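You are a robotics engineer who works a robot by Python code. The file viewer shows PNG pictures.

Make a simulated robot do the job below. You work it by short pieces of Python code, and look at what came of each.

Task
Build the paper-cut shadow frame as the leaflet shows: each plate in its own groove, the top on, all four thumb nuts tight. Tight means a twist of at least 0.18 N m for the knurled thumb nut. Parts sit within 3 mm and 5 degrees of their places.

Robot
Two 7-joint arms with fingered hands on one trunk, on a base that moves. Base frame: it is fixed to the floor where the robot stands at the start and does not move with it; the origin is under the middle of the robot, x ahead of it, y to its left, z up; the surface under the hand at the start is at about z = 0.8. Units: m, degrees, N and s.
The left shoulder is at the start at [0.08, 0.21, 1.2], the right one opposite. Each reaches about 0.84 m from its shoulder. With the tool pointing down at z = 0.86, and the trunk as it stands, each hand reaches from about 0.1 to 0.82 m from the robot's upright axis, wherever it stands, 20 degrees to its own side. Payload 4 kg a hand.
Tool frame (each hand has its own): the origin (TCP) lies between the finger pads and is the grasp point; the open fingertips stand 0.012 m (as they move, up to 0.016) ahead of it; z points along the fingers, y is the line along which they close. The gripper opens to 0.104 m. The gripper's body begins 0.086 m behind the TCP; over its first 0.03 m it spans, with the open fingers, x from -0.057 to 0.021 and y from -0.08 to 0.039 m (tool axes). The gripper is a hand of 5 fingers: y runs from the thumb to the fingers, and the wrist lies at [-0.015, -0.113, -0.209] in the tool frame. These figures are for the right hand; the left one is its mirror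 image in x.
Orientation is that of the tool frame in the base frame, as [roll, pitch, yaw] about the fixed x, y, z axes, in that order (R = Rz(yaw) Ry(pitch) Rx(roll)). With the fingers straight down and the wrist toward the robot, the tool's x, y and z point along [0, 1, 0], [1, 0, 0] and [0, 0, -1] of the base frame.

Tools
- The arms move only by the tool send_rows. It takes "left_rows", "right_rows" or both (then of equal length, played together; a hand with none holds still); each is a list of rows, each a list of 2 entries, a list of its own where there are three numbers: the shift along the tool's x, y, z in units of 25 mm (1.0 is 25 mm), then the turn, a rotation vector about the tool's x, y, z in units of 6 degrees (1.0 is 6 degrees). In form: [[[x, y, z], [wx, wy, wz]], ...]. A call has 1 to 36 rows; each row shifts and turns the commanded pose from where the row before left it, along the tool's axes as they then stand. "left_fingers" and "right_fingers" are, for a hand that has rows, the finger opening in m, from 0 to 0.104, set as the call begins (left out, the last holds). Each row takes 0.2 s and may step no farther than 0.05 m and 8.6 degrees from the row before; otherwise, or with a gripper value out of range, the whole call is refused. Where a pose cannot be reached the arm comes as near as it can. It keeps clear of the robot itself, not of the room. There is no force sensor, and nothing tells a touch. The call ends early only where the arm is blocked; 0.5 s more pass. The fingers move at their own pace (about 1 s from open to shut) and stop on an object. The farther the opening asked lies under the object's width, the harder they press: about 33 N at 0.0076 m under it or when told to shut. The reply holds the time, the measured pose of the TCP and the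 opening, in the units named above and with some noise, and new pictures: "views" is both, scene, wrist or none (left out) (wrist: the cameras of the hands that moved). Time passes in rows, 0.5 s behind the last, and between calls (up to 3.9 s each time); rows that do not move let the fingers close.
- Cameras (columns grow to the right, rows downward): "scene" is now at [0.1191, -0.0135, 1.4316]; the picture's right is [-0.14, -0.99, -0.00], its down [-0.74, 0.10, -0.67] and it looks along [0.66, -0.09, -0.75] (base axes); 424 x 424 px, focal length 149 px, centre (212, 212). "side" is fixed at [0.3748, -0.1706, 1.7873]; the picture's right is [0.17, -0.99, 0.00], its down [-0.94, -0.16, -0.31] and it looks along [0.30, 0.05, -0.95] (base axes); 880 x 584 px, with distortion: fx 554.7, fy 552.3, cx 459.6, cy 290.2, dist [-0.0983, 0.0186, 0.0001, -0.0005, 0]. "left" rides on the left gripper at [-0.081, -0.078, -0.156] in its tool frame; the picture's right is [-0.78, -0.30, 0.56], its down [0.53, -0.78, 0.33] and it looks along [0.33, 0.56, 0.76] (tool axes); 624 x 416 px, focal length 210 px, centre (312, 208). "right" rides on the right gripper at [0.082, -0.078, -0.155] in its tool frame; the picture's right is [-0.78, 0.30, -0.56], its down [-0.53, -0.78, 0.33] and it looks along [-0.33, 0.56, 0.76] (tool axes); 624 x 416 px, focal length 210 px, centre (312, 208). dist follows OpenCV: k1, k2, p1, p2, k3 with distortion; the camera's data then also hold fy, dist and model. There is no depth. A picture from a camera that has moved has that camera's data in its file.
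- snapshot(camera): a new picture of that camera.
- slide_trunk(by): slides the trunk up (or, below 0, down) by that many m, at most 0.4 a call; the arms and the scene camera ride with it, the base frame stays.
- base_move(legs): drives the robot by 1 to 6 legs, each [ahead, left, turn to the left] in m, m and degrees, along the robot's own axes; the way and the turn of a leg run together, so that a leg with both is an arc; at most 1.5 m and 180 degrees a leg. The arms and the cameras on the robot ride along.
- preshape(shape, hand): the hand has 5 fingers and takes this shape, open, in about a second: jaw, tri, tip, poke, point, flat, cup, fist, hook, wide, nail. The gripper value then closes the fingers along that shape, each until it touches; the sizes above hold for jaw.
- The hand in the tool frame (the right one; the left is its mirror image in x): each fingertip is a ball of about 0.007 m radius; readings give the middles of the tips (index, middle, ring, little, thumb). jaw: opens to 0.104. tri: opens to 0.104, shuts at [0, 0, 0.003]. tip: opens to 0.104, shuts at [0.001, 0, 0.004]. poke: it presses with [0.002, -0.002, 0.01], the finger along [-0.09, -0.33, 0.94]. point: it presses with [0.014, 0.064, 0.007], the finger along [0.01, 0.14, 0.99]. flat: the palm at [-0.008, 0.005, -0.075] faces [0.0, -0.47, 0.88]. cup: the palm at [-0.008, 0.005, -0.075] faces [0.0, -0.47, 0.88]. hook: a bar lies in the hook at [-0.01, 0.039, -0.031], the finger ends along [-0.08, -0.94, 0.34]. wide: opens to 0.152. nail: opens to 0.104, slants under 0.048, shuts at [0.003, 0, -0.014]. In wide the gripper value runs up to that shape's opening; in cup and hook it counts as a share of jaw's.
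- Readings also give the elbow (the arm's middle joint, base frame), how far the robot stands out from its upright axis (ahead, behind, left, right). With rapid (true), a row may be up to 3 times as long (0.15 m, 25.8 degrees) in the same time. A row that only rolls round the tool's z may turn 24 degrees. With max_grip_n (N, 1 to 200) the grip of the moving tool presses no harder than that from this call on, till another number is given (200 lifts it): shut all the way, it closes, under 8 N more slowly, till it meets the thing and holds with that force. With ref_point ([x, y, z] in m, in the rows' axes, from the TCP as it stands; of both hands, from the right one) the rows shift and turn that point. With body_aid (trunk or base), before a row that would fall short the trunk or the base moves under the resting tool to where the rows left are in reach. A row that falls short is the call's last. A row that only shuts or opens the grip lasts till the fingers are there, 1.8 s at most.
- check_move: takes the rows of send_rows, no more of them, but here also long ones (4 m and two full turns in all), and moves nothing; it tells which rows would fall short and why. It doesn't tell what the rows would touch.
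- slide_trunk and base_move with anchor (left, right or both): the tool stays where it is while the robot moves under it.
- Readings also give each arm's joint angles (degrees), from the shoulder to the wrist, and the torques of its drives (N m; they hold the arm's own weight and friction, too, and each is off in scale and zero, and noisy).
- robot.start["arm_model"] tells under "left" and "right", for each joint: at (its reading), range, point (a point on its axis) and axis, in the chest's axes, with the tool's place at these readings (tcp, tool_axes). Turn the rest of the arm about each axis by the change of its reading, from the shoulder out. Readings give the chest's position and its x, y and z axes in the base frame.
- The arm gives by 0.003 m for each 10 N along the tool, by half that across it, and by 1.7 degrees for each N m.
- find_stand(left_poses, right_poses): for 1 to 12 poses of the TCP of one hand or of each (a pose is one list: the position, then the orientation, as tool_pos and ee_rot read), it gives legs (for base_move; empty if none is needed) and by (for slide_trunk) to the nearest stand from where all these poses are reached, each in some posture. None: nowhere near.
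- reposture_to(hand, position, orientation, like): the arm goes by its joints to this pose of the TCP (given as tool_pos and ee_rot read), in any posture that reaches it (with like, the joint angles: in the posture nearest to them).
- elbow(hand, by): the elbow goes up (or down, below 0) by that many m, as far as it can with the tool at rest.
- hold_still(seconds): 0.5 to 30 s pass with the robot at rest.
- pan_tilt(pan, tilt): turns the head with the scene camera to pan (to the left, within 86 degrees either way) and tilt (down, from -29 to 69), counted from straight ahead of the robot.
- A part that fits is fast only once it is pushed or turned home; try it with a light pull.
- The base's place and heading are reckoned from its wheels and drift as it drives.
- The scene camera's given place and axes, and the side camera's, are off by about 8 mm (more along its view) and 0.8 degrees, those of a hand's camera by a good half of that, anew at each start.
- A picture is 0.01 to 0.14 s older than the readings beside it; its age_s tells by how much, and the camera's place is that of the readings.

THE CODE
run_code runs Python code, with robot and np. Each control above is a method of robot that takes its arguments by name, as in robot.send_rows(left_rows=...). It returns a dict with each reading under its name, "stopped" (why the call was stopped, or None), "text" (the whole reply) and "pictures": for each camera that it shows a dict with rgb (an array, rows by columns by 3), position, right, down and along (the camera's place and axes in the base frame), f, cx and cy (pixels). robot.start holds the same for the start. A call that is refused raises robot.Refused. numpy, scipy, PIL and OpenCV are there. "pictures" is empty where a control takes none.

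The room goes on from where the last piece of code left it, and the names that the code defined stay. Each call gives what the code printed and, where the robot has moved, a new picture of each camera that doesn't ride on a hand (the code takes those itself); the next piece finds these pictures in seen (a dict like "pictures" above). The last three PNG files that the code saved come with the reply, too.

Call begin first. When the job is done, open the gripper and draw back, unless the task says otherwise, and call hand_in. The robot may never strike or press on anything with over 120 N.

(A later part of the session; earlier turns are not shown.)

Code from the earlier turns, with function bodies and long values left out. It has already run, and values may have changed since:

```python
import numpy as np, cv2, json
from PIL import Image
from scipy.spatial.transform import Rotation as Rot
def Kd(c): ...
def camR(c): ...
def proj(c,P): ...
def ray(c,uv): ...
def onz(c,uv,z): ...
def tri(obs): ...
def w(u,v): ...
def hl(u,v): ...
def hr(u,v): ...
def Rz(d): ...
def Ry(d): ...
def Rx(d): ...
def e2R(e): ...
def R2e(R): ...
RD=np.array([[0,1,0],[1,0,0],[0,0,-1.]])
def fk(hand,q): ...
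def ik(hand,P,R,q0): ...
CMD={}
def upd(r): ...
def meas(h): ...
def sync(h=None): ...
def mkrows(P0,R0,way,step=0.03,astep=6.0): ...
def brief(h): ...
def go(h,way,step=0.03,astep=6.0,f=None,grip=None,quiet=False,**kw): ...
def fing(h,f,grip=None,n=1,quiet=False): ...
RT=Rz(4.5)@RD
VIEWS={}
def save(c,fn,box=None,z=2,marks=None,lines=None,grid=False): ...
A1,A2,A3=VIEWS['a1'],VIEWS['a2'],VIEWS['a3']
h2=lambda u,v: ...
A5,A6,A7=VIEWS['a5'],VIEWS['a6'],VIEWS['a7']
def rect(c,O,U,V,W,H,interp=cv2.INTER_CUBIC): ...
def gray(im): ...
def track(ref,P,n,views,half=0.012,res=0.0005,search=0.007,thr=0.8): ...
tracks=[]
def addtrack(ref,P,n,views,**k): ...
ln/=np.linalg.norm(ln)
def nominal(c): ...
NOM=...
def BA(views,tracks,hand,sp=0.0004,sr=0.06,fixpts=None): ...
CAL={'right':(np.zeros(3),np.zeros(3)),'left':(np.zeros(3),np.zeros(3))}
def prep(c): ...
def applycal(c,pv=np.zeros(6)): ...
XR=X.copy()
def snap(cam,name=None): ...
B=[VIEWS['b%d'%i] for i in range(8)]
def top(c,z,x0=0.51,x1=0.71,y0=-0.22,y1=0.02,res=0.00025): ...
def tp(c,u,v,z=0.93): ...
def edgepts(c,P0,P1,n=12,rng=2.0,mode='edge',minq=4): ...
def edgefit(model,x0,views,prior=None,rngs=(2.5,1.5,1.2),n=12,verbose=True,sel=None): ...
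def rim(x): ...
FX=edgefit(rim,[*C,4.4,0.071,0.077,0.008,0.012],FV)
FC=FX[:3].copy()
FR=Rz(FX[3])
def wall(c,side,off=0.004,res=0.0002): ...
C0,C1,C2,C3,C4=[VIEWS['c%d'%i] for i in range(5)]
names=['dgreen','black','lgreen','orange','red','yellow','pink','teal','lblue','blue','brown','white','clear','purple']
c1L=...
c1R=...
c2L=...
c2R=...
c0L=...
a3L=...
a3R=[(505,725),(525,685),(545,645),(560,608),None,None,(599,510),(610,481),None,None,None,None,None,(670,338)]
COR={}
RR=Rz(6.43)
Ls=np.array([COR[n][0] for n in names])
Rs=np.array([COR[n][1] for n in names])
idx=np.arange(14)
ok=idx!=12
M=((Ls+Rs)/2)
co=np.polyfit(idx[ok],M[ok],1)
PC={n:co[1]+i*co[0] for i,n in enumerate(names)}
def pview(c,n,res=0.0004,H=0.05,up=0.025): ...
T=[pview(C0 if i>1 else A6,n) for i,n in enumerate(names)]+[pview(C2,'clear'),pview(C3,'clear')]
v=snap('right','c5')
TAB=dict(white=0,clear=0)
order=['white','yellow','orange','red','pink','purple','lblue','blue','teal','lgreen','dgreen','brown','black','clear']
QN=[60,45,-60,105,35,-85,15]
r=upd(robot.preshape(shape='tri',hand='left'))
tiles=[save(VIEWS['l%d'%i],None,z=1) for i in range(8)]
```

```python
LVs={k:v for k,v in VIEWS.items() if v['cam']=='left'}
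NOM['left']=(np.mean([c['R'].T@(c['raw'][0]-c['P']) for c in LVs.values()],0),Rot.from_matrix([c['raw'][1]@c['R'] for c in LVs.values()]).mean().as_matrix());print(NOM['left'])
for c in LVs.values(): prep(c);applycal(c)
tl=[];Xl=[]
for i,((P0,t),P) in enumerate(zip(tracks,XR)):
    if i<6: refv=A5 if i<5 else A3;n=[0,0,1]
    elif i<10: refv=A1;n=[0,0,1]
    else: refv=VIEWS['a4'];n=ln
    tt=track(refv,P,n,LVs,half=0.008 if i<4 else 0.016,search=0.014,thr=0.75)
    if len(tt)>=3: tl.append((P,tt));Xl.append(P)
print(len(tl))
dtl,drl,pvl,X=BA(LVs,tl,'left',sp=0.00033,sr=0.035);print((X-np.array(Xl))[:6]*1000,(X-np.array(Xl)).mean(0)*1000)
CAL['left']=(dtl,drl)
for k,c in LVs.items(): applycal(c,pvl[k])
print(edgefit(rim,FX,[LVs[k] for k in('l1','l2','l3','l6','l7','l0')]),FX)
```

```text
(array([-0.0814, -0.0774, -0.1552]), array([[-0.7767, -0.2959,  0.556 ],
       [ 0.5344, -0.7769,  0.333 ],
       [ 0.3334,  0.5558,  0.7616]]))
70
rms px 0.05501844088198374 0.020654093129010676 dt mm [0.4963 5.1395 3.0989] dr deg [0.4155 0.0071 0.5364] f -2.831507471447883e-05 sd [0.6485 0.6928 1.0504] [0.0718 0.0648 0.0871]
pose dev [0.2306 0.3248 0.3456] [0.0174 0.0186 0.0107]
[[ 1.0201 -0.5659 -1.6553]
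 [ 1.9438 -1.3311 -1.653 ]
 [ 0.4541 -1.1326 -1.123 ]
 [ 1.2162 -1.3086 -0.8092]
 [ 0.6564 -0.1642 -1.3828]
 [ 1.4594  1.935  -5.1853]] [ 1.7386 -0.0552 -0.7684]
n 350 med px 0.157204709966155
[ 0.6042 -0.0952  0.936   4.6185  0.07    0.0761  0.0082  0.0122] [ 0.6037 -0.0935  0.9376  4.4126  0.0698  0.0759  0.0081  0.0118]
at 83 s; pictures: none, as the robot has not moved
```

```python
RL=Rz(-55)@Ry(-35)@RD
camL=np.array([0.62,0.08,1.13]);PL=camL-RL@NOM['left'][0];print(PL)
go('left',[(PL,RL)])
go('right',[((0.62,-0.14,1.08),RT)])
def sideview(c,P,R,w=0.05,up=0.07,dn=0.02,res=0.0002):
    ex=R[:,1];ez=-R[:,2]
    A=rect(c,P+ex*w+ez*up,-ex*res,-ez*res,int(2*w/res),int((up+dn)/res)).copy()
    for k in range(-10,11):
        x=int((w-k*0.01)/res);cv2.line(A,(x,0),(x,A.shape[0]),(0,255,255) if k==0 else (90,90,90),1)
    for k in range(-15,15):
        y=int((up-k*0.01)/res);cv2.line(A,(0,y),(A.shape[1],y),(0,255,255) if k==0 else (90,90,90),1)
    return A
T=[]
for f in (0.02,0.014,0.010,0.006,0.0,0.010):
    fing('right',f,grip=30,n=4);v=snap('left');T.append(sideview(v,*meas('right')))
save(v,'a1.png')
Image.fromarray(np.vstack([np.hstack(T[:3]),np.hstack(T[3:])])).save('a2.png')
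```

```text
[0.7741 0.0018 1.0473]
left t=84.5 P=[0.774  0.0014 1.0486] e=[145.0, -0.3, 35.1] err(mm)=[-0.1 -0.4  1.3] [ 0.2 -0.2  0.1] w=0.0285 q=[40.7, 34.6, -65.2, 77.3, 90.4, -42.6, -64.8] chest z=1.3745
right t=86.7 P=[ 0.621  -0.1423  1.0796] e=[180.0, -0.2, 94.4] err(mm)=[ 1.  -2.3 -0.4] [ 0.2  0.  -0.1] w=0.028 q=[47.2, 20.5, -78.7, 126.6, -0.9, -99.7, 36.3] chest z=1.3753
right t=88.0 P=[ 0.6211 -0.1428  1.0795] e=[-179.9, -0.3, 94.5] err(mm)=[ 1.1 -2.8 -0.5] [0.3 0.1 0. ] w=0.0197 q=[47.3, 20.5, -78.6, 126.6, -0.7, -99.5, 36.1] chest z=1.3753 [[0.0089, 0.0165, 0.0042], [-0.008, 0.0171, 0.0047], [-0.0251, -0.0067, -0.0545], [-0.0373, -0.0081, -0.0615], [-0.0005, -0.0181, 0.0034]]
right t=89.3 P=[ 0.6212 -0.1428  1.0795] e=[-179.9, -0.3, 94.5] err(mm)=[ 1.2 -2.8 -0.5] [0.3 0.1 0. ] w=0.0141 q=[47.3, 20.5, -78.6, 126.6, -0.7, -99.5, 36.1] chest z=1.3753 [[0.0092, 0.014, 0.0043], [-0.0097, 0.0141, 0.0039], [-0.0256, -0.0071, -0.0567], [-0.0373, -0.0081, -0.0615], [0.0001, -0.0153, 0.0036]]
right t=90.5 P=[ 0.6212 -0.1428  1.0795] e=[-179.9, -0.3, 94.5] err(mm)=[ 1.2 -2.8 -0.5] [0.3 0.1 0. ] w=0.0086 q=[47.3, 20.5, -78.6, 126.6, -0.7, -99.5, 36.1] chest z=1.3753 [[0.0088, 0.0114, 0.0044], [-0.0094, 0.0119, 0.0042], [-0.0256, -0.0071, -0.0567], [-0.0373, -0.0081, -0.0615], [-0.0005, -0.0122, 0.0029]]
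right t=91.7 P=[ 0.6212 -0.1428  1.0795] e=[-179.9, -0.3, 94.5] err(mm)=[ 1.2 -2.8 -0.5] [0.3 0.1 0. ] w=0.0039 q=[47.3, 20.5, -78.6, 126.6, -0.7, -99.5, 36.1] chest z=1.3753 [[0.0087, 0.0097, 0.0043], [-0.0091, 0.0091, 0.0037], [-0.0256, -0.0071, -0.0567], [-0.037, -0.0082, -0.0633], [-0.0004, -0.0103, 0.0029]]
right t=97.6 P=[ 0.6212 -0.1428  1.0795] e=[-179.9, -0.3, 94.5] err(mm)=[ 1.2 -2.8 -0.5] [0.3 0.1 0. ] w=0.0001 q=[47.3, 20.5, -78.6, 126.6, -0.7, -99.5, 36.1] chest z=1.3753 [[0.0081, -0.0023, 0.0021], [-0.01, -0.0075, -0.0023], [-0.0251, -0.0042, -0.0644], [-0.037, -0.0063, -0.0698], [-0.0001, 0.0125, -0.0034]]
right t=103.4 P=[ 0.6212 -0.1428  1.0795] e=[-179.9, -0.3, 94.5] err(mm)=[ 1.2 -2.8 -0.5] [0.3 0.1 0. ] w=0.0056 q=[47.3, 20.5, -78.6, 126.6, -0.7, -99.5, 36.1] chest z=1.3753 [[0.0087, 0.001, 0.0008], [-0.0105, -0.0042, -0.0051], [-0.0254, -0.0072, -0.055], [-0.0361, -0.0089, -0.0629], [-0.0007, 0.0085, -0.0054]]
at 103 s; pictures: scene, side, a1.png, a2.png
```

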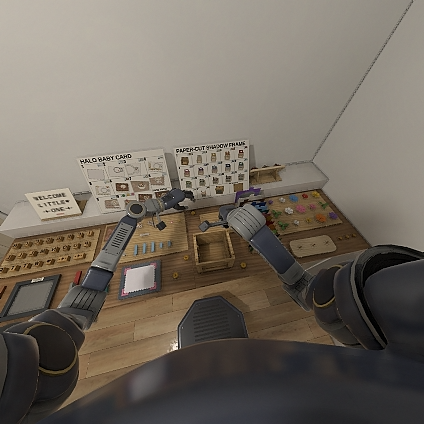

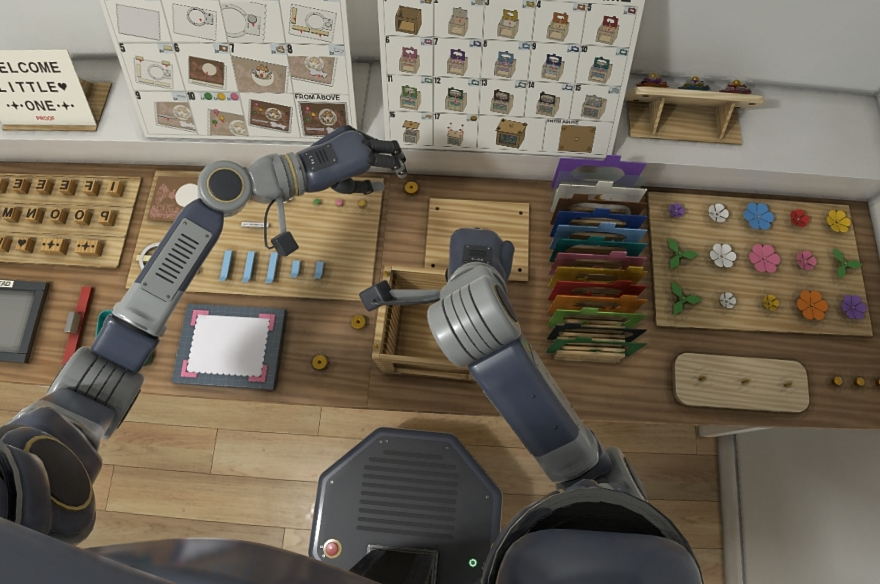

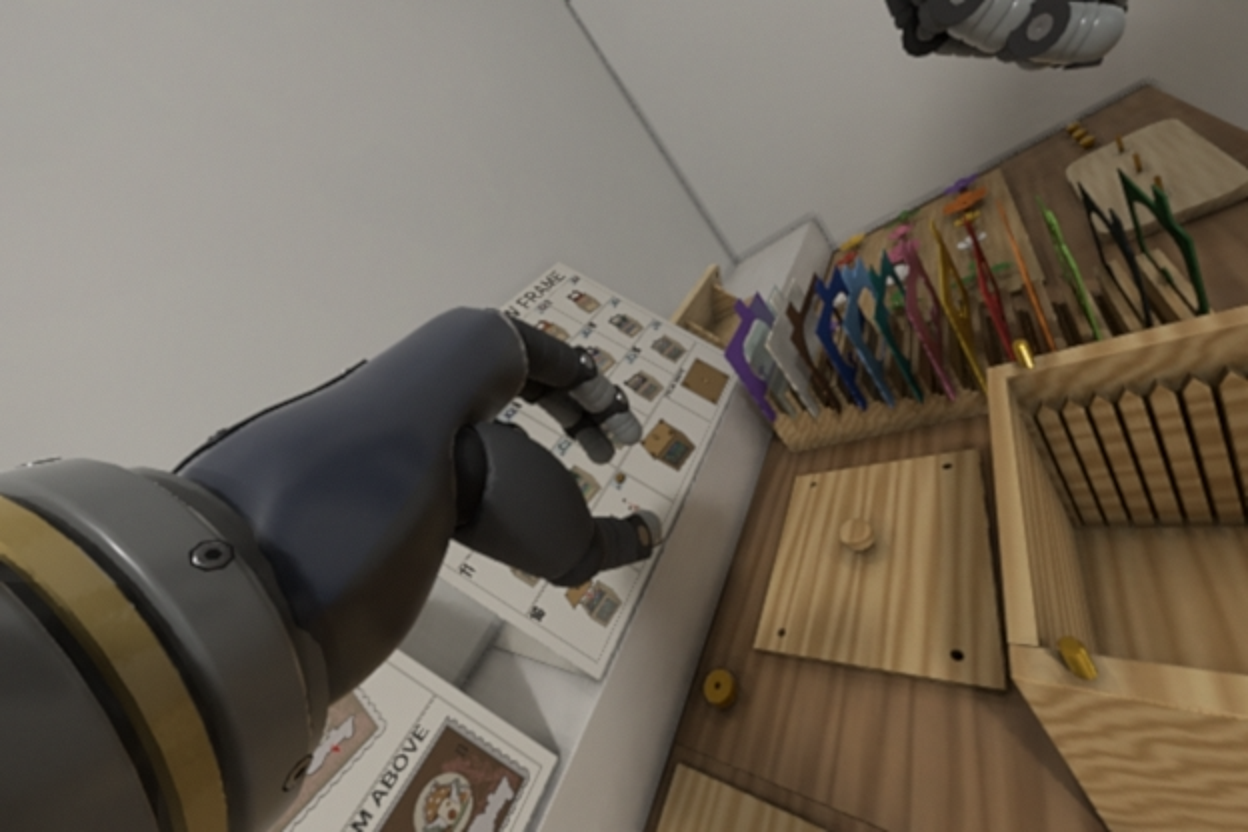

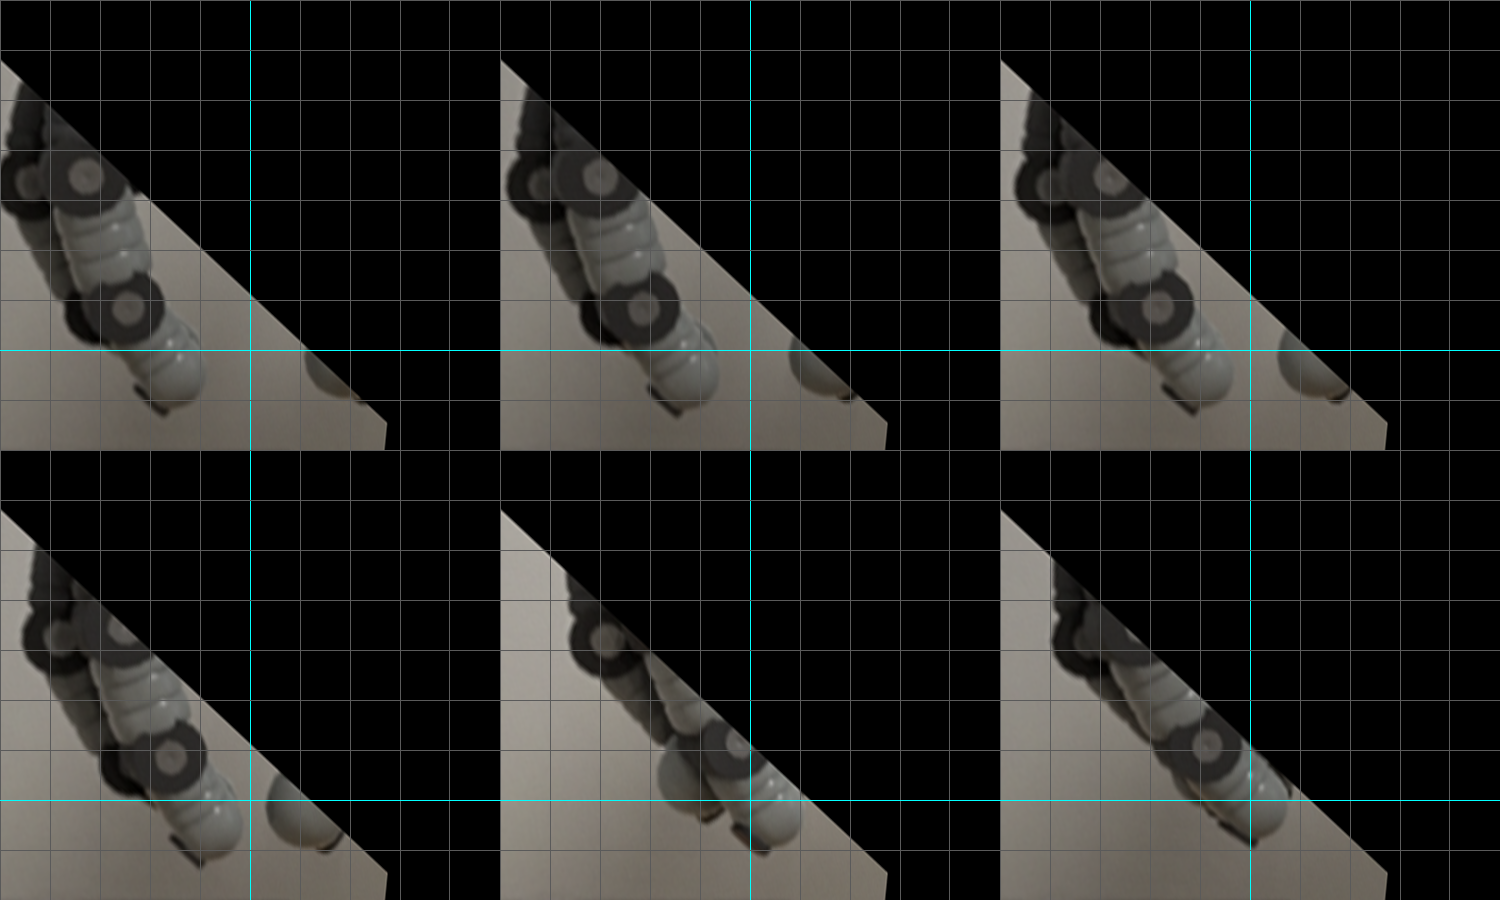

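```python
fing('right',0.06,grip=30,n=4)
RL2=Rz(-65)@Ry(-45)@RD
camL=np.array([0.60,0.06,1.09]);PL=camL-RL2@NOM['left'][0];print(PL)
go('left',[(PL,RL2)])
go('right',[((0.61,-0.14,1.05),RT)])
T=[]
for f in (0.03,0.012,0.007):
    fing('right',f,n=4);v=snap('left');T.append(sideview(v,*meas('right')))
save(v,'a1.png')
fing('right',0.04,n=2)
for sh in('tip','nail','jaw'):
    r=upd(robot.preshape(shape=sh,hand='right'));fing('right',0.008 if sh!='nail' else 0.03,n=4);v=snap('left');T.append(sideview(v,*meas('right')))
r=upd(robot.preshape(shape='tri',hand='right'))
Image.fromarray(np.vstack([np.hstack(T[:3]),np.hstack(T[3:])])).save('a2.png')
```

```text
right t=105.2 P=[ 0.6211 -0.1428  1.0795] e=[-179.9, -0.3, 94.5] err(mm)=[ 1.1 -2.8 -0.5] [0.3 0.1 0. ] w=0.0612 q=[47.3, 20.5, -78.6, 126.6, -0.7, -99.5, 36.1] chest z=1.3753 [[0.0095, 0.0369, 0.0045], [-0.0077, 0.0377, 0.0043], [-0.0254, -0.0072, -0.055], [-0.0361, -0.0089, -0.0629], [0.0002, -0.0386, 0.0029]]
[ 0.7432 -0.0547  1.035 ]
left t=106.2 P=[ 0.7444 -0.055   1.0365] e=[135.1, 0.2, 25.0] err(mm)=[ 1.2 -0.3  1.5] [ 0.   0.2 -0. ] w=0.0285 q=[33.3, 28.5, -58.8, 70.2, 106.6, -49.1, -87.8] chest z=1.3738
right t=107.1 P=[ 0.613  -0.1443  1.0505] e=[180.0, -0.3, 94.5] err(mm)=[ 3.  -4.3  0.5] [ 0.3  0.  -0. ] w=0.0612 q=[69.4, 12.2, -98.9, 125.7, -7.2, -91.8, 31.0] chest z=1.3737
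right t=108.6 P=[ 0.613  -0.1441  1.0507] e=[-179.9, -0.3, 94.5] err(mm)=[ 3.  -4.1  0.7] [0.3 0.1 0. ] w=0.0283 q=[69.1, 12.1, -98.5, 125.7, -7.2, -92.0, 31.0] chest z=1.3737 [[0.009, 0.0222, 0.0043], [-0.0091, 0.0229, 0.0042], [-0.0254, -0.0072, -0.055], [-0.0377, -0.0087, -0.0623], [0.0002, -0.0223, 0.0037]]
right t=110.2 P=[ 0.6129 -0.144   1.0507] e=[-179.9, -0.3, 94.5] err(mm)=[ 2.9 -4.   0.7] [0.3 0.1 0. ] w=0.0117 q=[69.1, 12.1, -98.5, 125.7, -7.2, -92.0, 31.0] chest z=1.3737 [[0.0086, 0.0133, 0.0041], [-0.0089, 0.0132, 0.0039], [-0.0254, -0.0072, -0.055], [-0.0362, -0.0083, -0.0618], [0.0001, -0.0129, 0.0031]]
right t=111.7 P=[ 0.6129 -0.144   1.0507] e=[-179.9, -0.3, 94.5] err(mm)=[ 2.9 -4.   0.7] [0.3 0.1 0. ] w=0.0064 q=[69.1, 12.1, -98.5, 125.7, -7.2, -92.0, 31.0] chest z=1.3737 [[0.0095, 0.0112, 0.0039], [-0.0076, 0.0102, 0.0044], [-0.0254, -0.0072, -0.055], [-0.0362, -0.0083, -0.0618], [0.0009, -0.0114, 0.0023]]
right t=112.9 P=[ 0.6129 -0.144   1.0507] e=[-179.9, -0.3, 94.5] err(mm)=[ 2.9 -4.   0.7] [0.3 0.1 0. ] w=0.0387 q=[69.1, 12.1, -98.5, 125.7, -7.2, -92.0, 31.0] chest z=1.3737 [[0.0088, 0.0267, 0.0044], [-0.0085, 0.0272, 0.0041], [-0.0254, -0.0072, -0.055], [-0.0362, -0.0083, -0.0618], [0.0005, -0.0278, 0.0031]]
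right t=116.2 P=[ 0.6129 -0.144   1.0507] e=[-179.9, -0.3, 94.5] err(mm)=[ 2.9 -4.   0.7] [0.3 0.1 0. ] w=0.0073 q=[69.1, 12.1, -98.5, 125.7, -7.2, -92.0, 31.0] chest z=1.3737 [[0.0008, 0.011, 0.0042], [-0.0093, -0.0041, -0.0474], [-0.0254, -0.0072, -0.055], [-0.0362, -0.0083, -0.0618], [0.0003, -0.012, 0.0029]]
right t=119.3 P=[ 0.6129 -0.144   1.0507] e=[-179.9, -0.3, 94.5] err(mm)=[ 2.9 -4.   0.7] [0.3 0.1 0. ] w=0.0299 q=[69.1, 12.1, -98.5, 125.7, -7.2, -92.0, 31.0] chest z=1.3737 [[0.0027, 0.0218, -0.0132], [-0.0093, -0.0041, -0.0474], [-0.0254, -0.0072, -0.055], [-0.0362, -0.0083, -0.0618], [0.0021, -0.0223, -0.0154]]
right t=122.8 P=[ 0.6129 -0.144   1.0507] e=[-179.9, -0.3, 94.5] err(mm)=[ 2.9 -4.   0.7] [0.3 0.1 0. ] w=0.0075 q=[69.1, 12.1, -98.5, 125.7, -7.2, -92.0, 31.0] chest z=1.3737 [[0.0057, 0.0117, 0.0035], [-0.0112, 0.0106, 0.0041], [-0.0281, 0.0122, 0.0], [-0.0424, 0.0139, -0.0114], [-0.0002, -0.012, 0.003]]
at 124 s; pictures: scene, side, a1.png, a2.png
```

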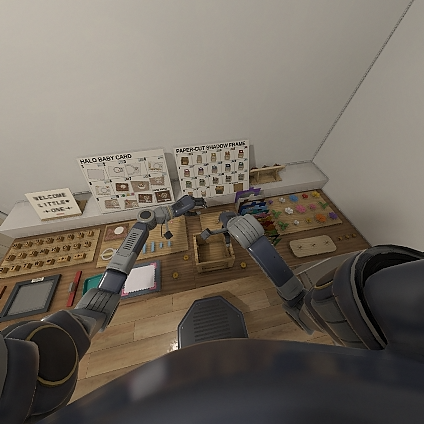

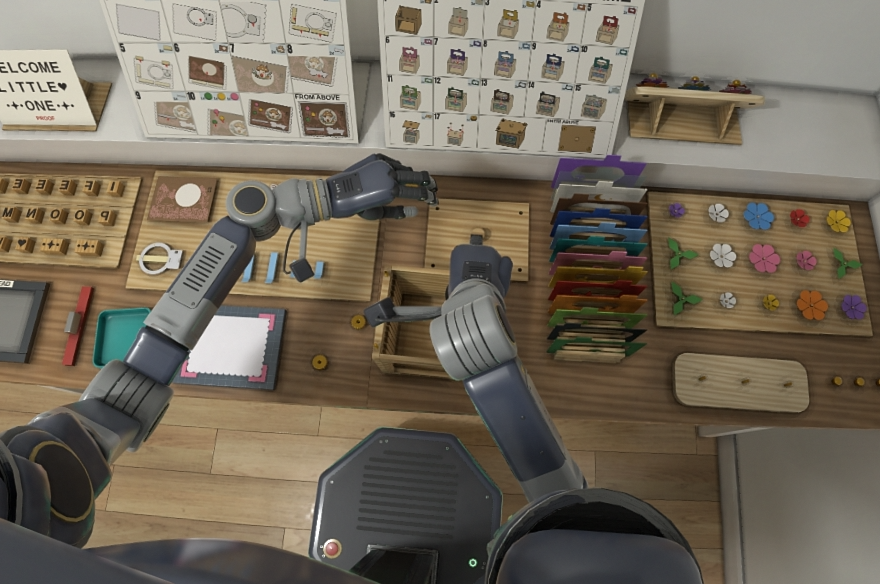

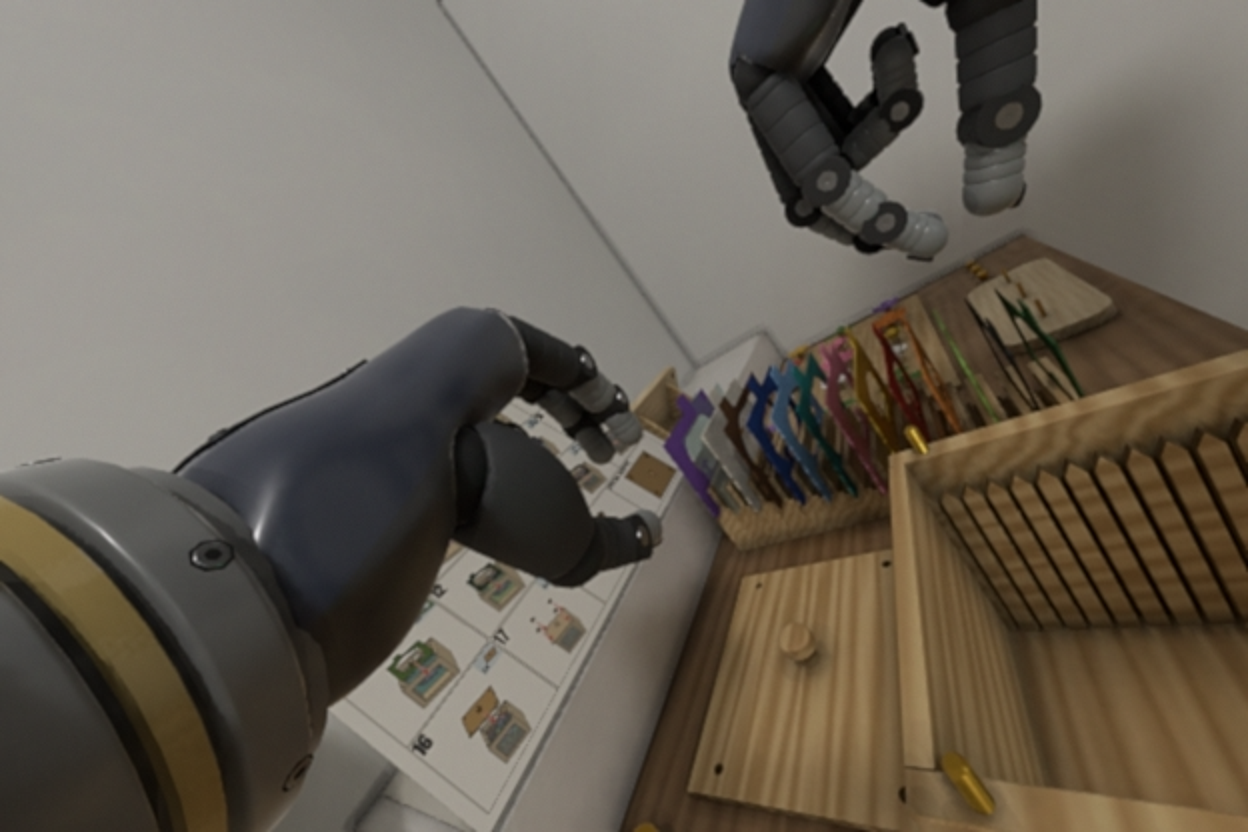

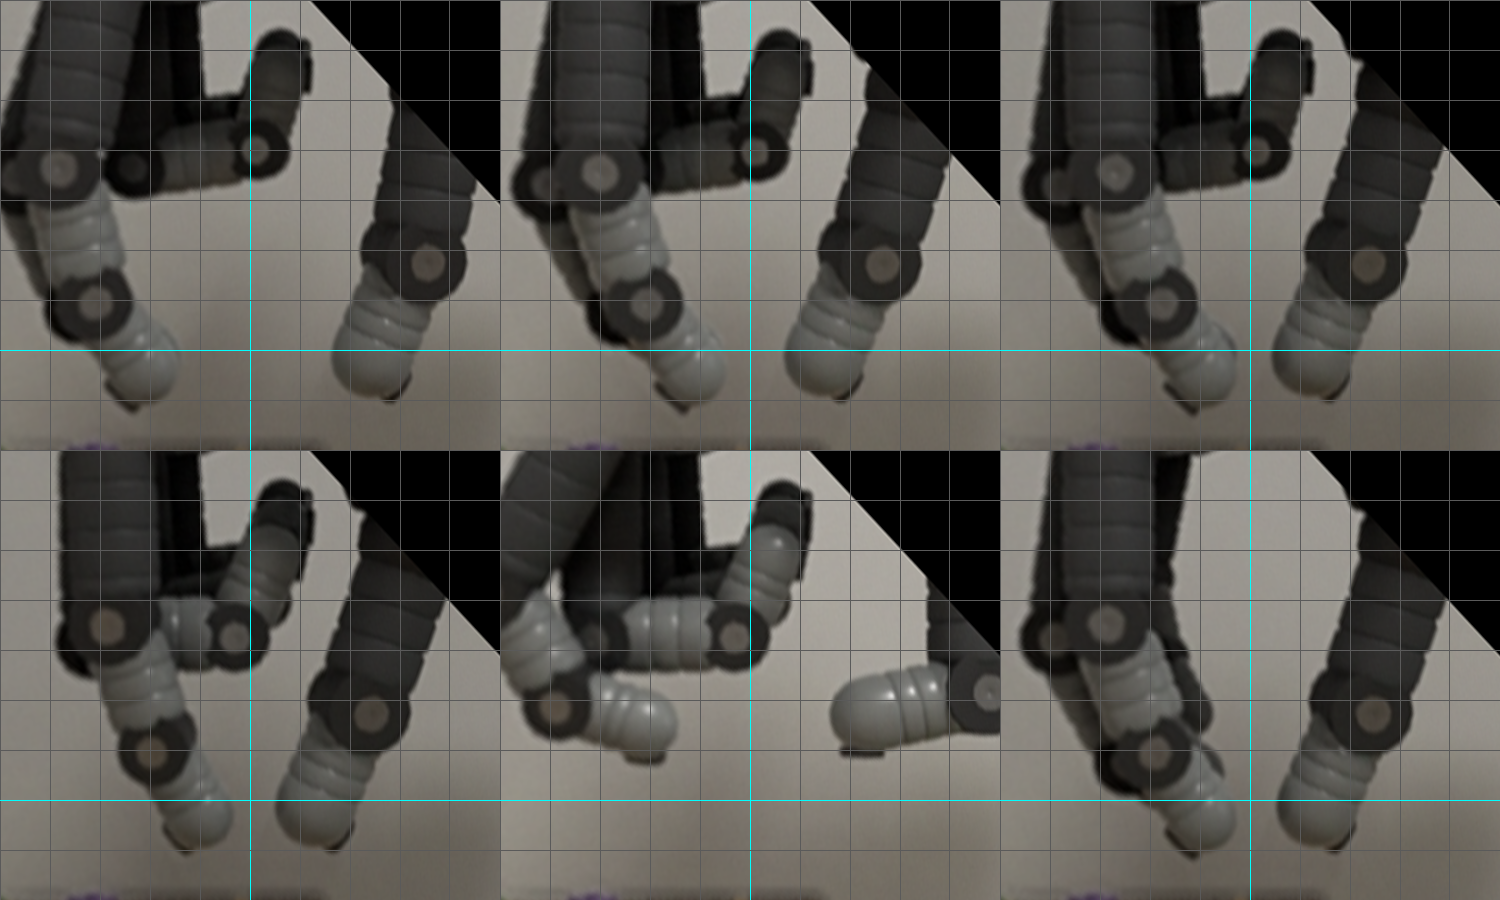

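```python
def wall2(c,side,off,FXc,res=0.0002):
    FCc=FXc[:3];FRc=Rz(FXc[3])
    O=FCc+FRc@np.array([0.085,side*(FXc[5]-off),0.02])
    A=rect(c,O,FRc@np.array([-res,0,0]),np.array([0,0,-res]),850,800).copy()
    A=np.clip(A*1.4,0,255).astype(np.uint8)
    for k in range(14):
        x=int((0.085-0.065+k*0.01)/res);cv2.line(A,(x,0),(x,30),(0,255,255),1);cv2.line(A,(x,400),(x,420),(0,255,255),1)
    for k in range(-1,14):
        y=int((0.02+k*0.01)/res);cv2.line(A,(0,y),(15 if k else 40,y),(0,255,255),1)
    return A
FXl=edgefit(rim,FX,[LVs[k] for k in('l1','l2','l3','l6','l7','l0')])
c5=VIEWS['c5']
Image.fromarray(np.vstack([np.hstack([wall2(v,-1,0.007,FXl),wall2(LVs['l7'],-1,0.007,FXl)]),np.hstack([wall2(c5,1,0.007,FX),wall2(B[7],1,0.007,FX)])])).save('a1.png')
```

```text
n 350 med px 0.157204709966155
at 124 s; pictures: a1.png
```

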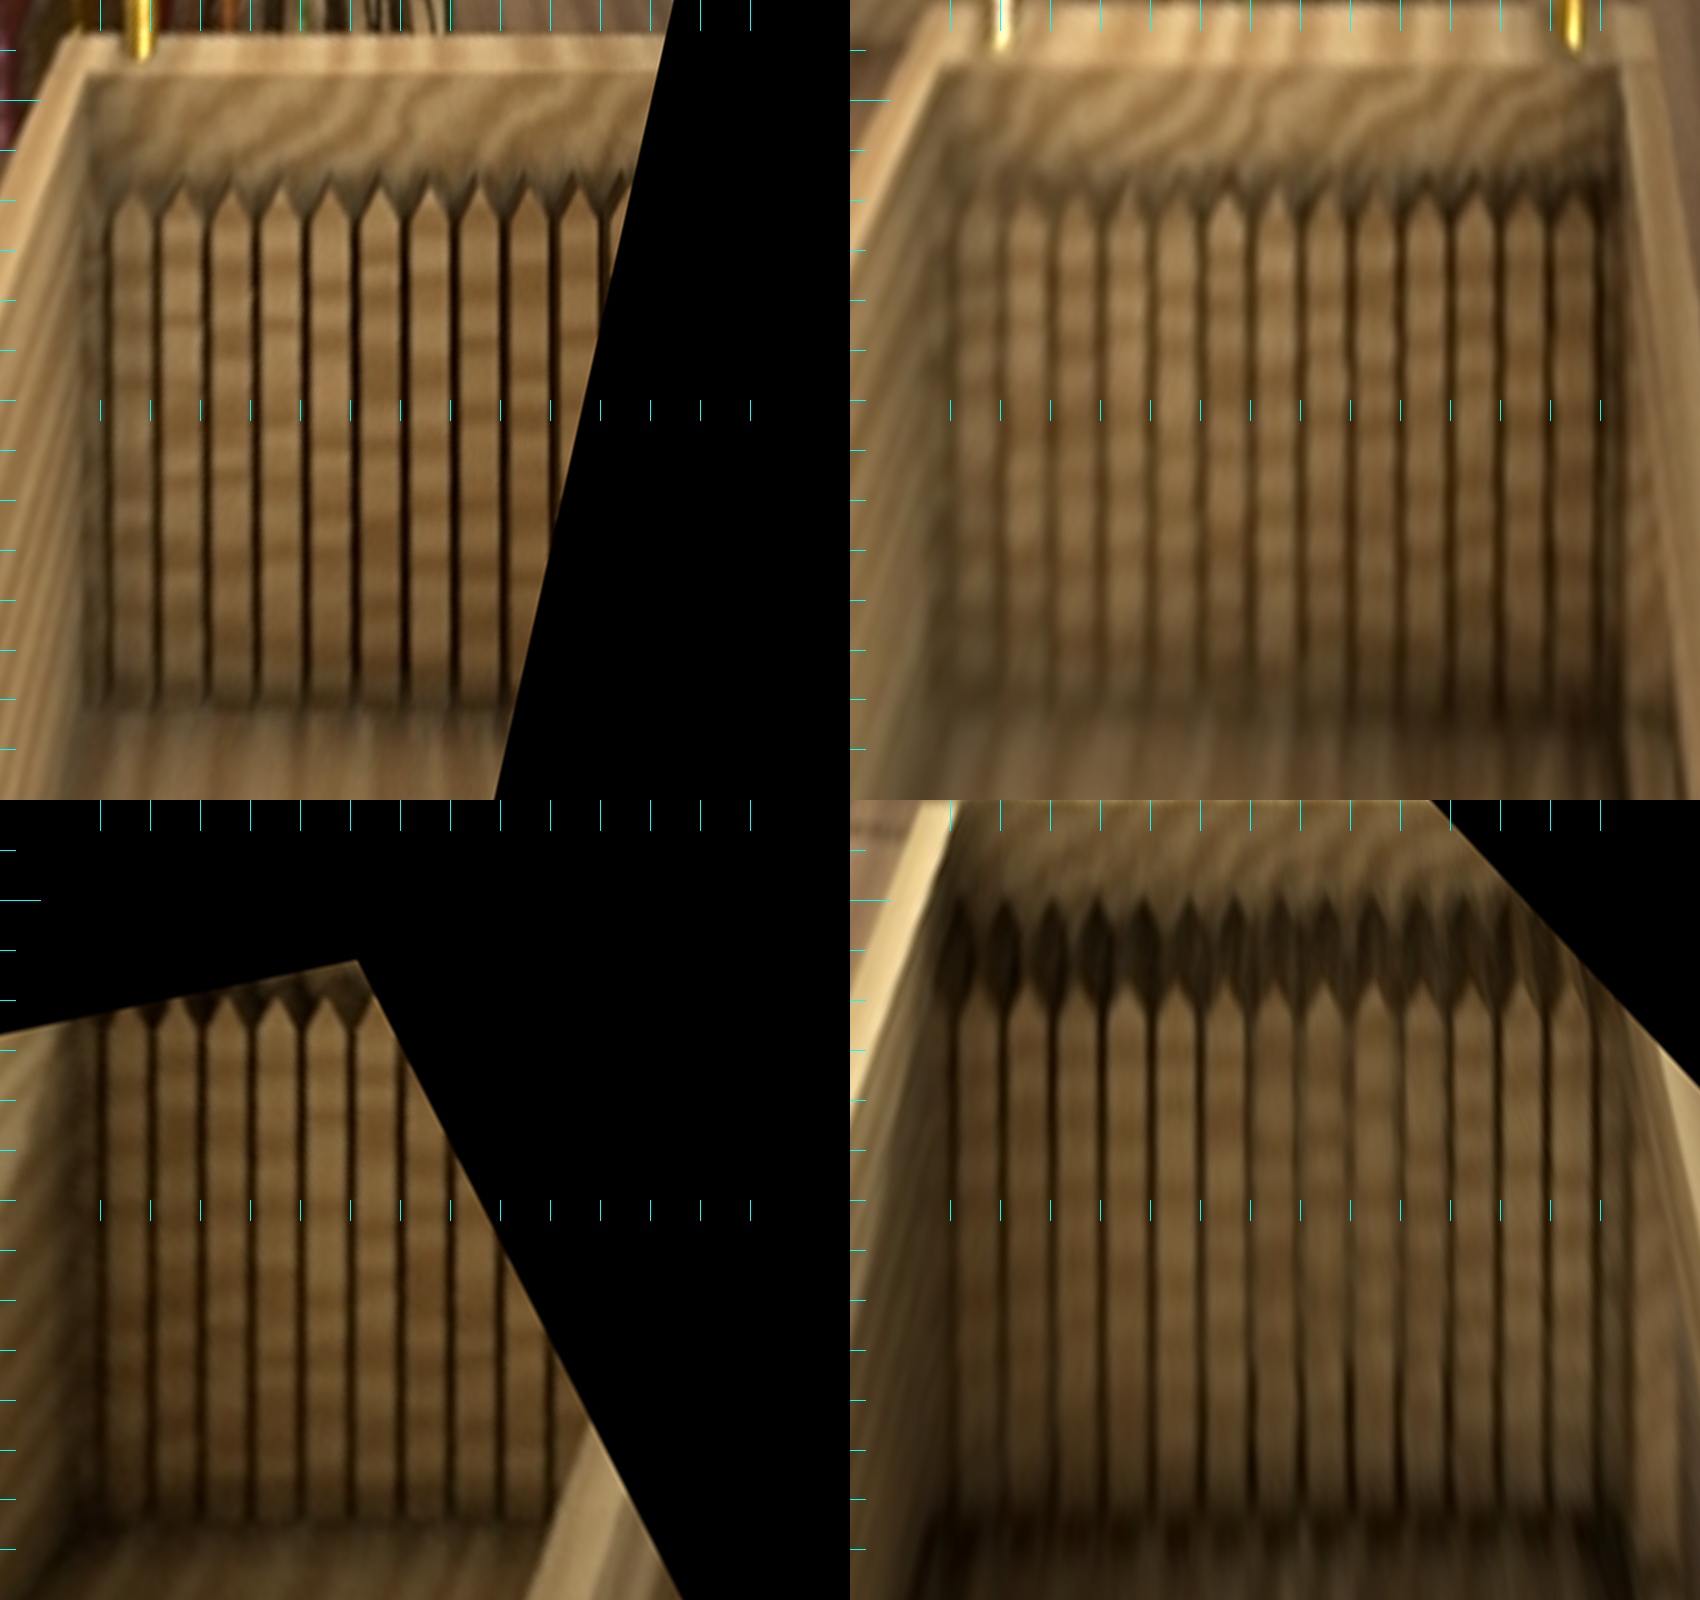

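```python
def goto(h,P,R,step=0.03,tol=0.0008,atol=0.35,it=3,via=None,quiet=False,**k):
    P=np.array(P,float)
    sync(h) if h not in CMD else None
    go(h,(via or [])+[(P,R,step)],step=0.03,quiet=True,**k)
    for i in range(it):
        Pm,Rm=meas(h);e=np.linalg.norm(Pm-P);ea=np.degrees(Rot.from_matrix(Rm@R.T).magnitude())
        if e<tol and ea<atol: break
        if e>0.008: print('large error',(Pm-P)*1000)
        sync(h);go(h,[(P,R)],quiet=True)
    if not quiet: print(i if it else '',brief(h))
def fakecam(h,P,R):
    t0,Rc0=NOM[h];M=Rc0@R.T
    return dict(position=P+R@t0,right=M[0],down=M[1],along=M[2],f=210.4,cx=312,cy=208)
pts=[FC+FR@np.array(x) for x in [(.07,.076,0),(-.07,.076,0),(.07,-.076,0),(-.07,-.076,0),(.07,.076,.13),(-.07,.076,.13),(-.07,-.076,.13)]]
for yw,pt in [(-75,-35),(-85,-35),(-85,-45),(-90,-40)]:
    RL=Rz(yw)@Ry(pt)@RD;camL=np.array([0.61,0.17,1.08]);PL=camL-RL@NOM['left'][0]
    print(yw,pt,PL,np.round(proj(fakecam('left',PL,RL),pts)).tolist())
RL=Rz(-80)@Ry(-42)@RD;PLo=np.array([0.61,0.19,1.07])-RL@NOM['left'][0];RLo=RL;print(PLo)
go('left',[((0.73,0.05,1.04),None),(PLo,RLo)])
RK=Rz(6.43)@RD
fing('right',0.008)
def tabpos(n,depth=0.006):   # point on the tab, depth under its top
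    return PC[n]+RR@np.array([0,TAB[n],0.018-depth])
go('right',[((0.66,-0.22,1.08),RT)])
goto('right',tabpos('white')+[0,0,0.04],Rz(6.43)@Ry(-18)@RD)
v=snap('right');save(v,'a1.png');vl=snap('left');save(vl,'a2.png')
```

```text
-75 -35 [0.728  0.0439 0.9973] [[406.0, 229.0], [599.0, 151.0], [392.0, 171.0], [494.0, 114.0], [331.0, 123.0], [547.0, -52.0], [451.0, 13.0]]
-85 -35 [0.7043 0.0253 0.9973] [[379.0, 247.0], [527.0, 169.0], [361.0, 192.0], [442.0, 139.0], [300.0, 148.0], [464.0, 13.0], [398.0, 57.0]]
-85 -45 [0.7054 0.0133 1.025 ] [[401.0, 284.0], [569.0, 209.0], [382.0, 224.0], [469.0, 175.0], [323.0, 178.0], [487.0, 58.0], [422.0, 97.0]]
-90 -40 [0.6914 0.011  1.0109] [[376.0, 274.0], [517.0, 196.0], [357.0, 218.0], [434.0, 168.0], [297.0, 175.0], [445.0, 59.0], [389.0, 94.0]]
[0.7181 0.0452 1.0065]
left t=128.6 P=[0.7212 0.0453 1.0032] e=[137.8, 0.1, 9.9] err(mm)=[ 3.1  0.1 -3.3] [-0.2  0.1 -0.1] w=0.0285 q=[37.3, 38.0, -57.0, 52.3, 113.4, -77.2, -100.6] chest z=1.3747
right t=131.3 P=[ 0.6129 -0.1438  1.0507] e=[-179.9, -0.3, 94.5] err(mm)=[ 2.9 -3.8  0.7] [0.3 0.1 0. ] w=0.0086 q=[69.4, 12.3, -99.0, 125.7, -7.2, -91.8, 31.2] chest z=1.3747 [[0.0073, 0.0101, 0.003], [-0.0085, 0.0094, 0.0036], [-0.0252, -0.007, -0.0568], [-0.036, -0.0079, -0.0614], [-0.0004, -0.0104, 0.0022]]
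right t=132.8 P=[ 0.6606 -0.2204  1.0802] e=[-179.9, -0.3, 94.6] err(mm)=[ 0.6 -0.4  0.2] [0.3 0.1 0.1] w=0.0077 q=[63.7, 23.2, -73.8, 123.1, 12.6, -92.3, 21.1] chest z=1.3747
2 right t=138.2 P=[ 0.8687 -0.3374  1.0101] e=[161.8, -0.1, 96.4] err(mm)=[0.7 1.2 0.1] [ 0.1 -0.2 -0. ] w=0.0077 q=[58.4, 37.4, -62.9, 76.7, 32.7, -39.5, 0.3] chest z=1.3745
at 138 s; pictures: scene, side, a1.png, a2.png
```

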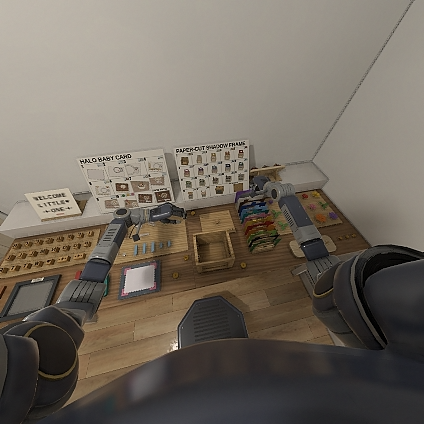

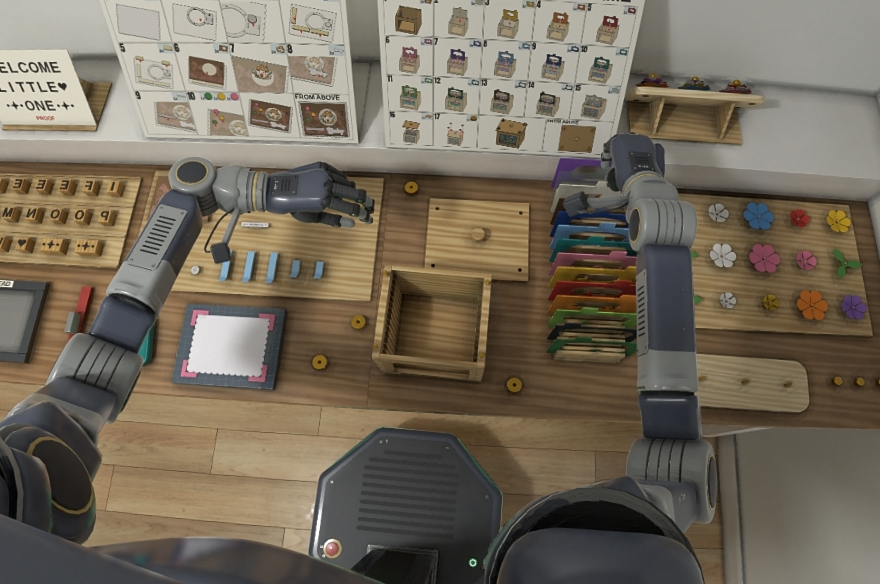

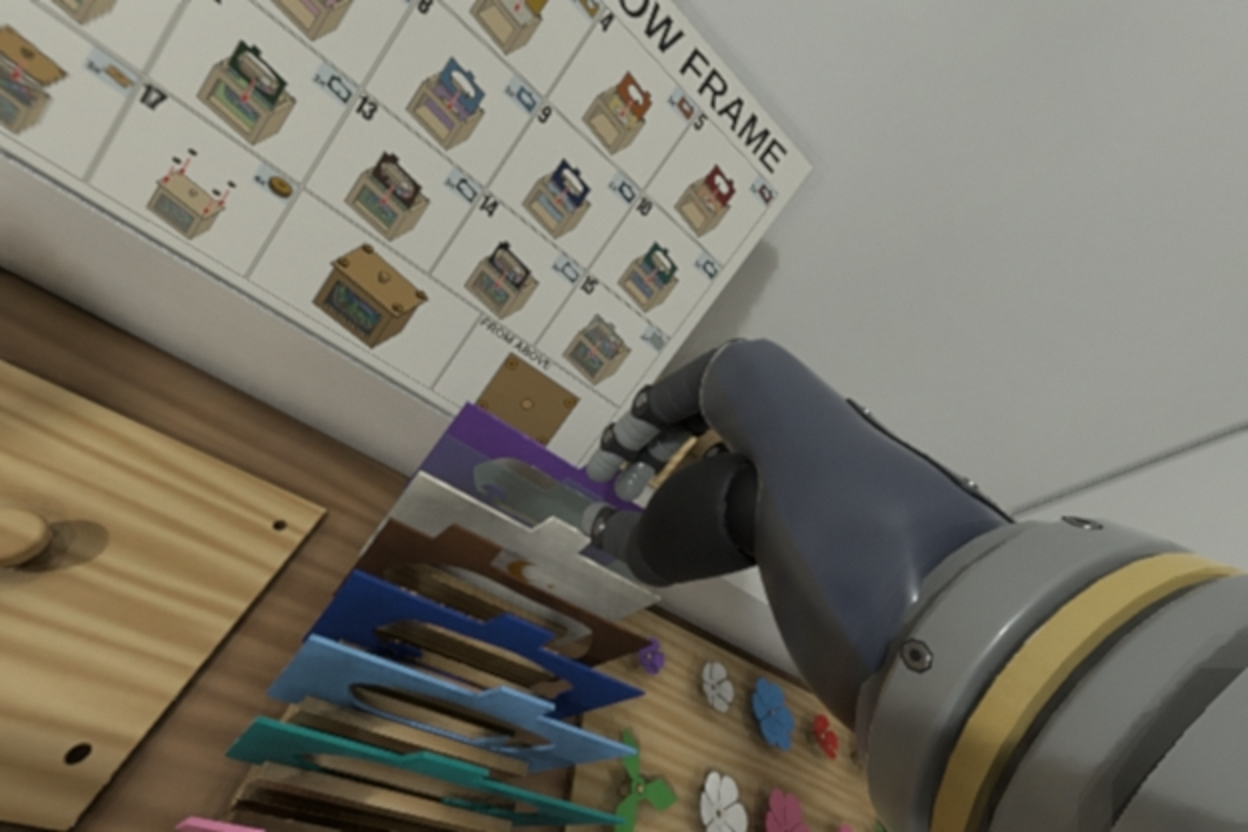

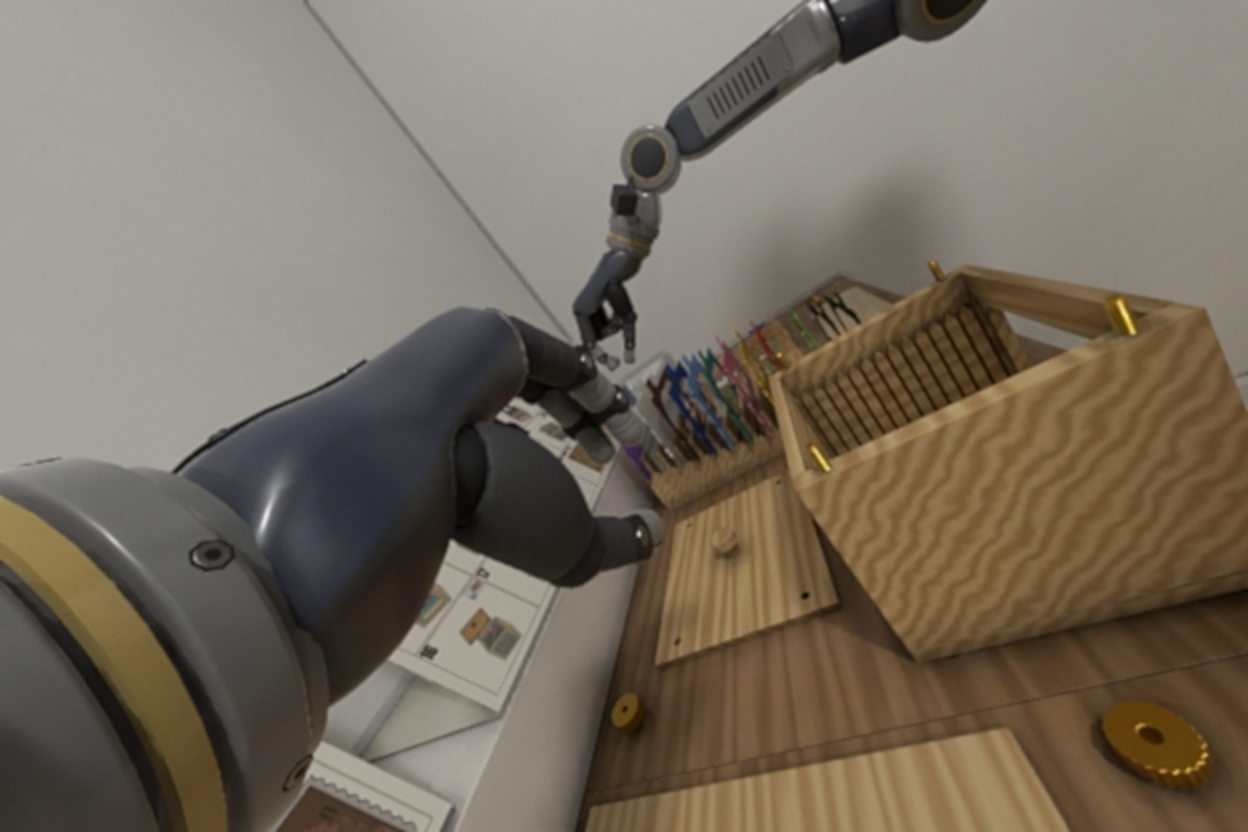

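```python
PW,PH=0.149,0.104
def plateR(x): return Rz(x[3])@Ry(x[4])@Rx(x[5])
def plate_segs(x,tab,W=None,H=None,off=0.0):
    W=W or PW;H=H or PH;R=plateR(x);O=np.array(x[:3]);f=lambda y,z:O+R@np.array([off,y,z]);w=W/2;m=0.004
    return [(f(w-m,0),f(tab+0.014+m,0)),(f(-w+m,0),f(tab-0.014-m,0)),(f(tab+0.009,0.018),f(tab-0.009,0.018)),
            (f(tab+0.0135,0.004),f(tab+0.0122,0.015)),(f(tab-0.0135,0.004),f(tab-0.0122,0.015)),
            (f(w,-m),f(w,-H+m)),(f(-w,-m),f(-w,-H+m)),(f(w-m,-H),f(0,-H)),(f(0,-H),f(-w+m,-H))]
def drawsegs(c,segs,col=(0,255,255)): return [(proj(c,a)[0],proj(c,b)[0],col) for a,b in segs]
def rackx(n): return np.r_[PC[n],6.43,0,0]
ls=drawsegs(v,plate_segs(rackx('white'),0)[:7])+drawsegs(v,plate_segs(rackx('clear'),0)[:5],(255,255,0))+drawsegs(v,plate_segs(rackx('blue'),TAB['blue'])[:5])
save(v,'a1.png',(170,190,350,370),z=6,lines=ls)
for n in names:
    if n=='clear':continue
    x=edgefit(lambda x:plate_segs(np.r_[x,0,0],TAB[n])[:5],np.r_[PC[n],6.43],[v,C0,C1,C2,C3,C4,A3,A7,VIEWS['c5']],prior=[.01,.01,.01,1],n=6,rngs=(1.5,1.2),verbose=False)
    print(n,(x[:3]-PC[n])*1000,x[3])
```

```text
dgreen [ 0.8573 -0.0505 -0.5693] 6.1401711526400575
black [-0.8993  0.1917 -1.4124] 6.008975721618695
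lgreen [0.7485 0.4239 3.1018] 6.526673197691182
orange [1.5153 0.0103 1.4316] 6.587934467664743
red [-0.1363 -0.6595  0.0045] 7.4329173174426275
yellow [1.0805 0.0276 1.9969] 6.504072437481918
pink [0.5832 0.0725 2.3523] 6.636263130907093
teal [ 0.3314  0.3891 -1.9804] 6.520440899075
lblue [-0.059   0.1628  2.4609] 6.634764313655082
blue [ 0.4853 -0.1238 -0.764 ] 6.697210944834007
brown [-0.2567 -0.3336 -0.4748] 6.530152900195764
white [ 2.1226  0.2206 -0.3626] 6.632573687746814
purple [ 1.0364 -0.7504 -1.4276] 6.533273645323395
at 138 s; pictures: a1.png
```

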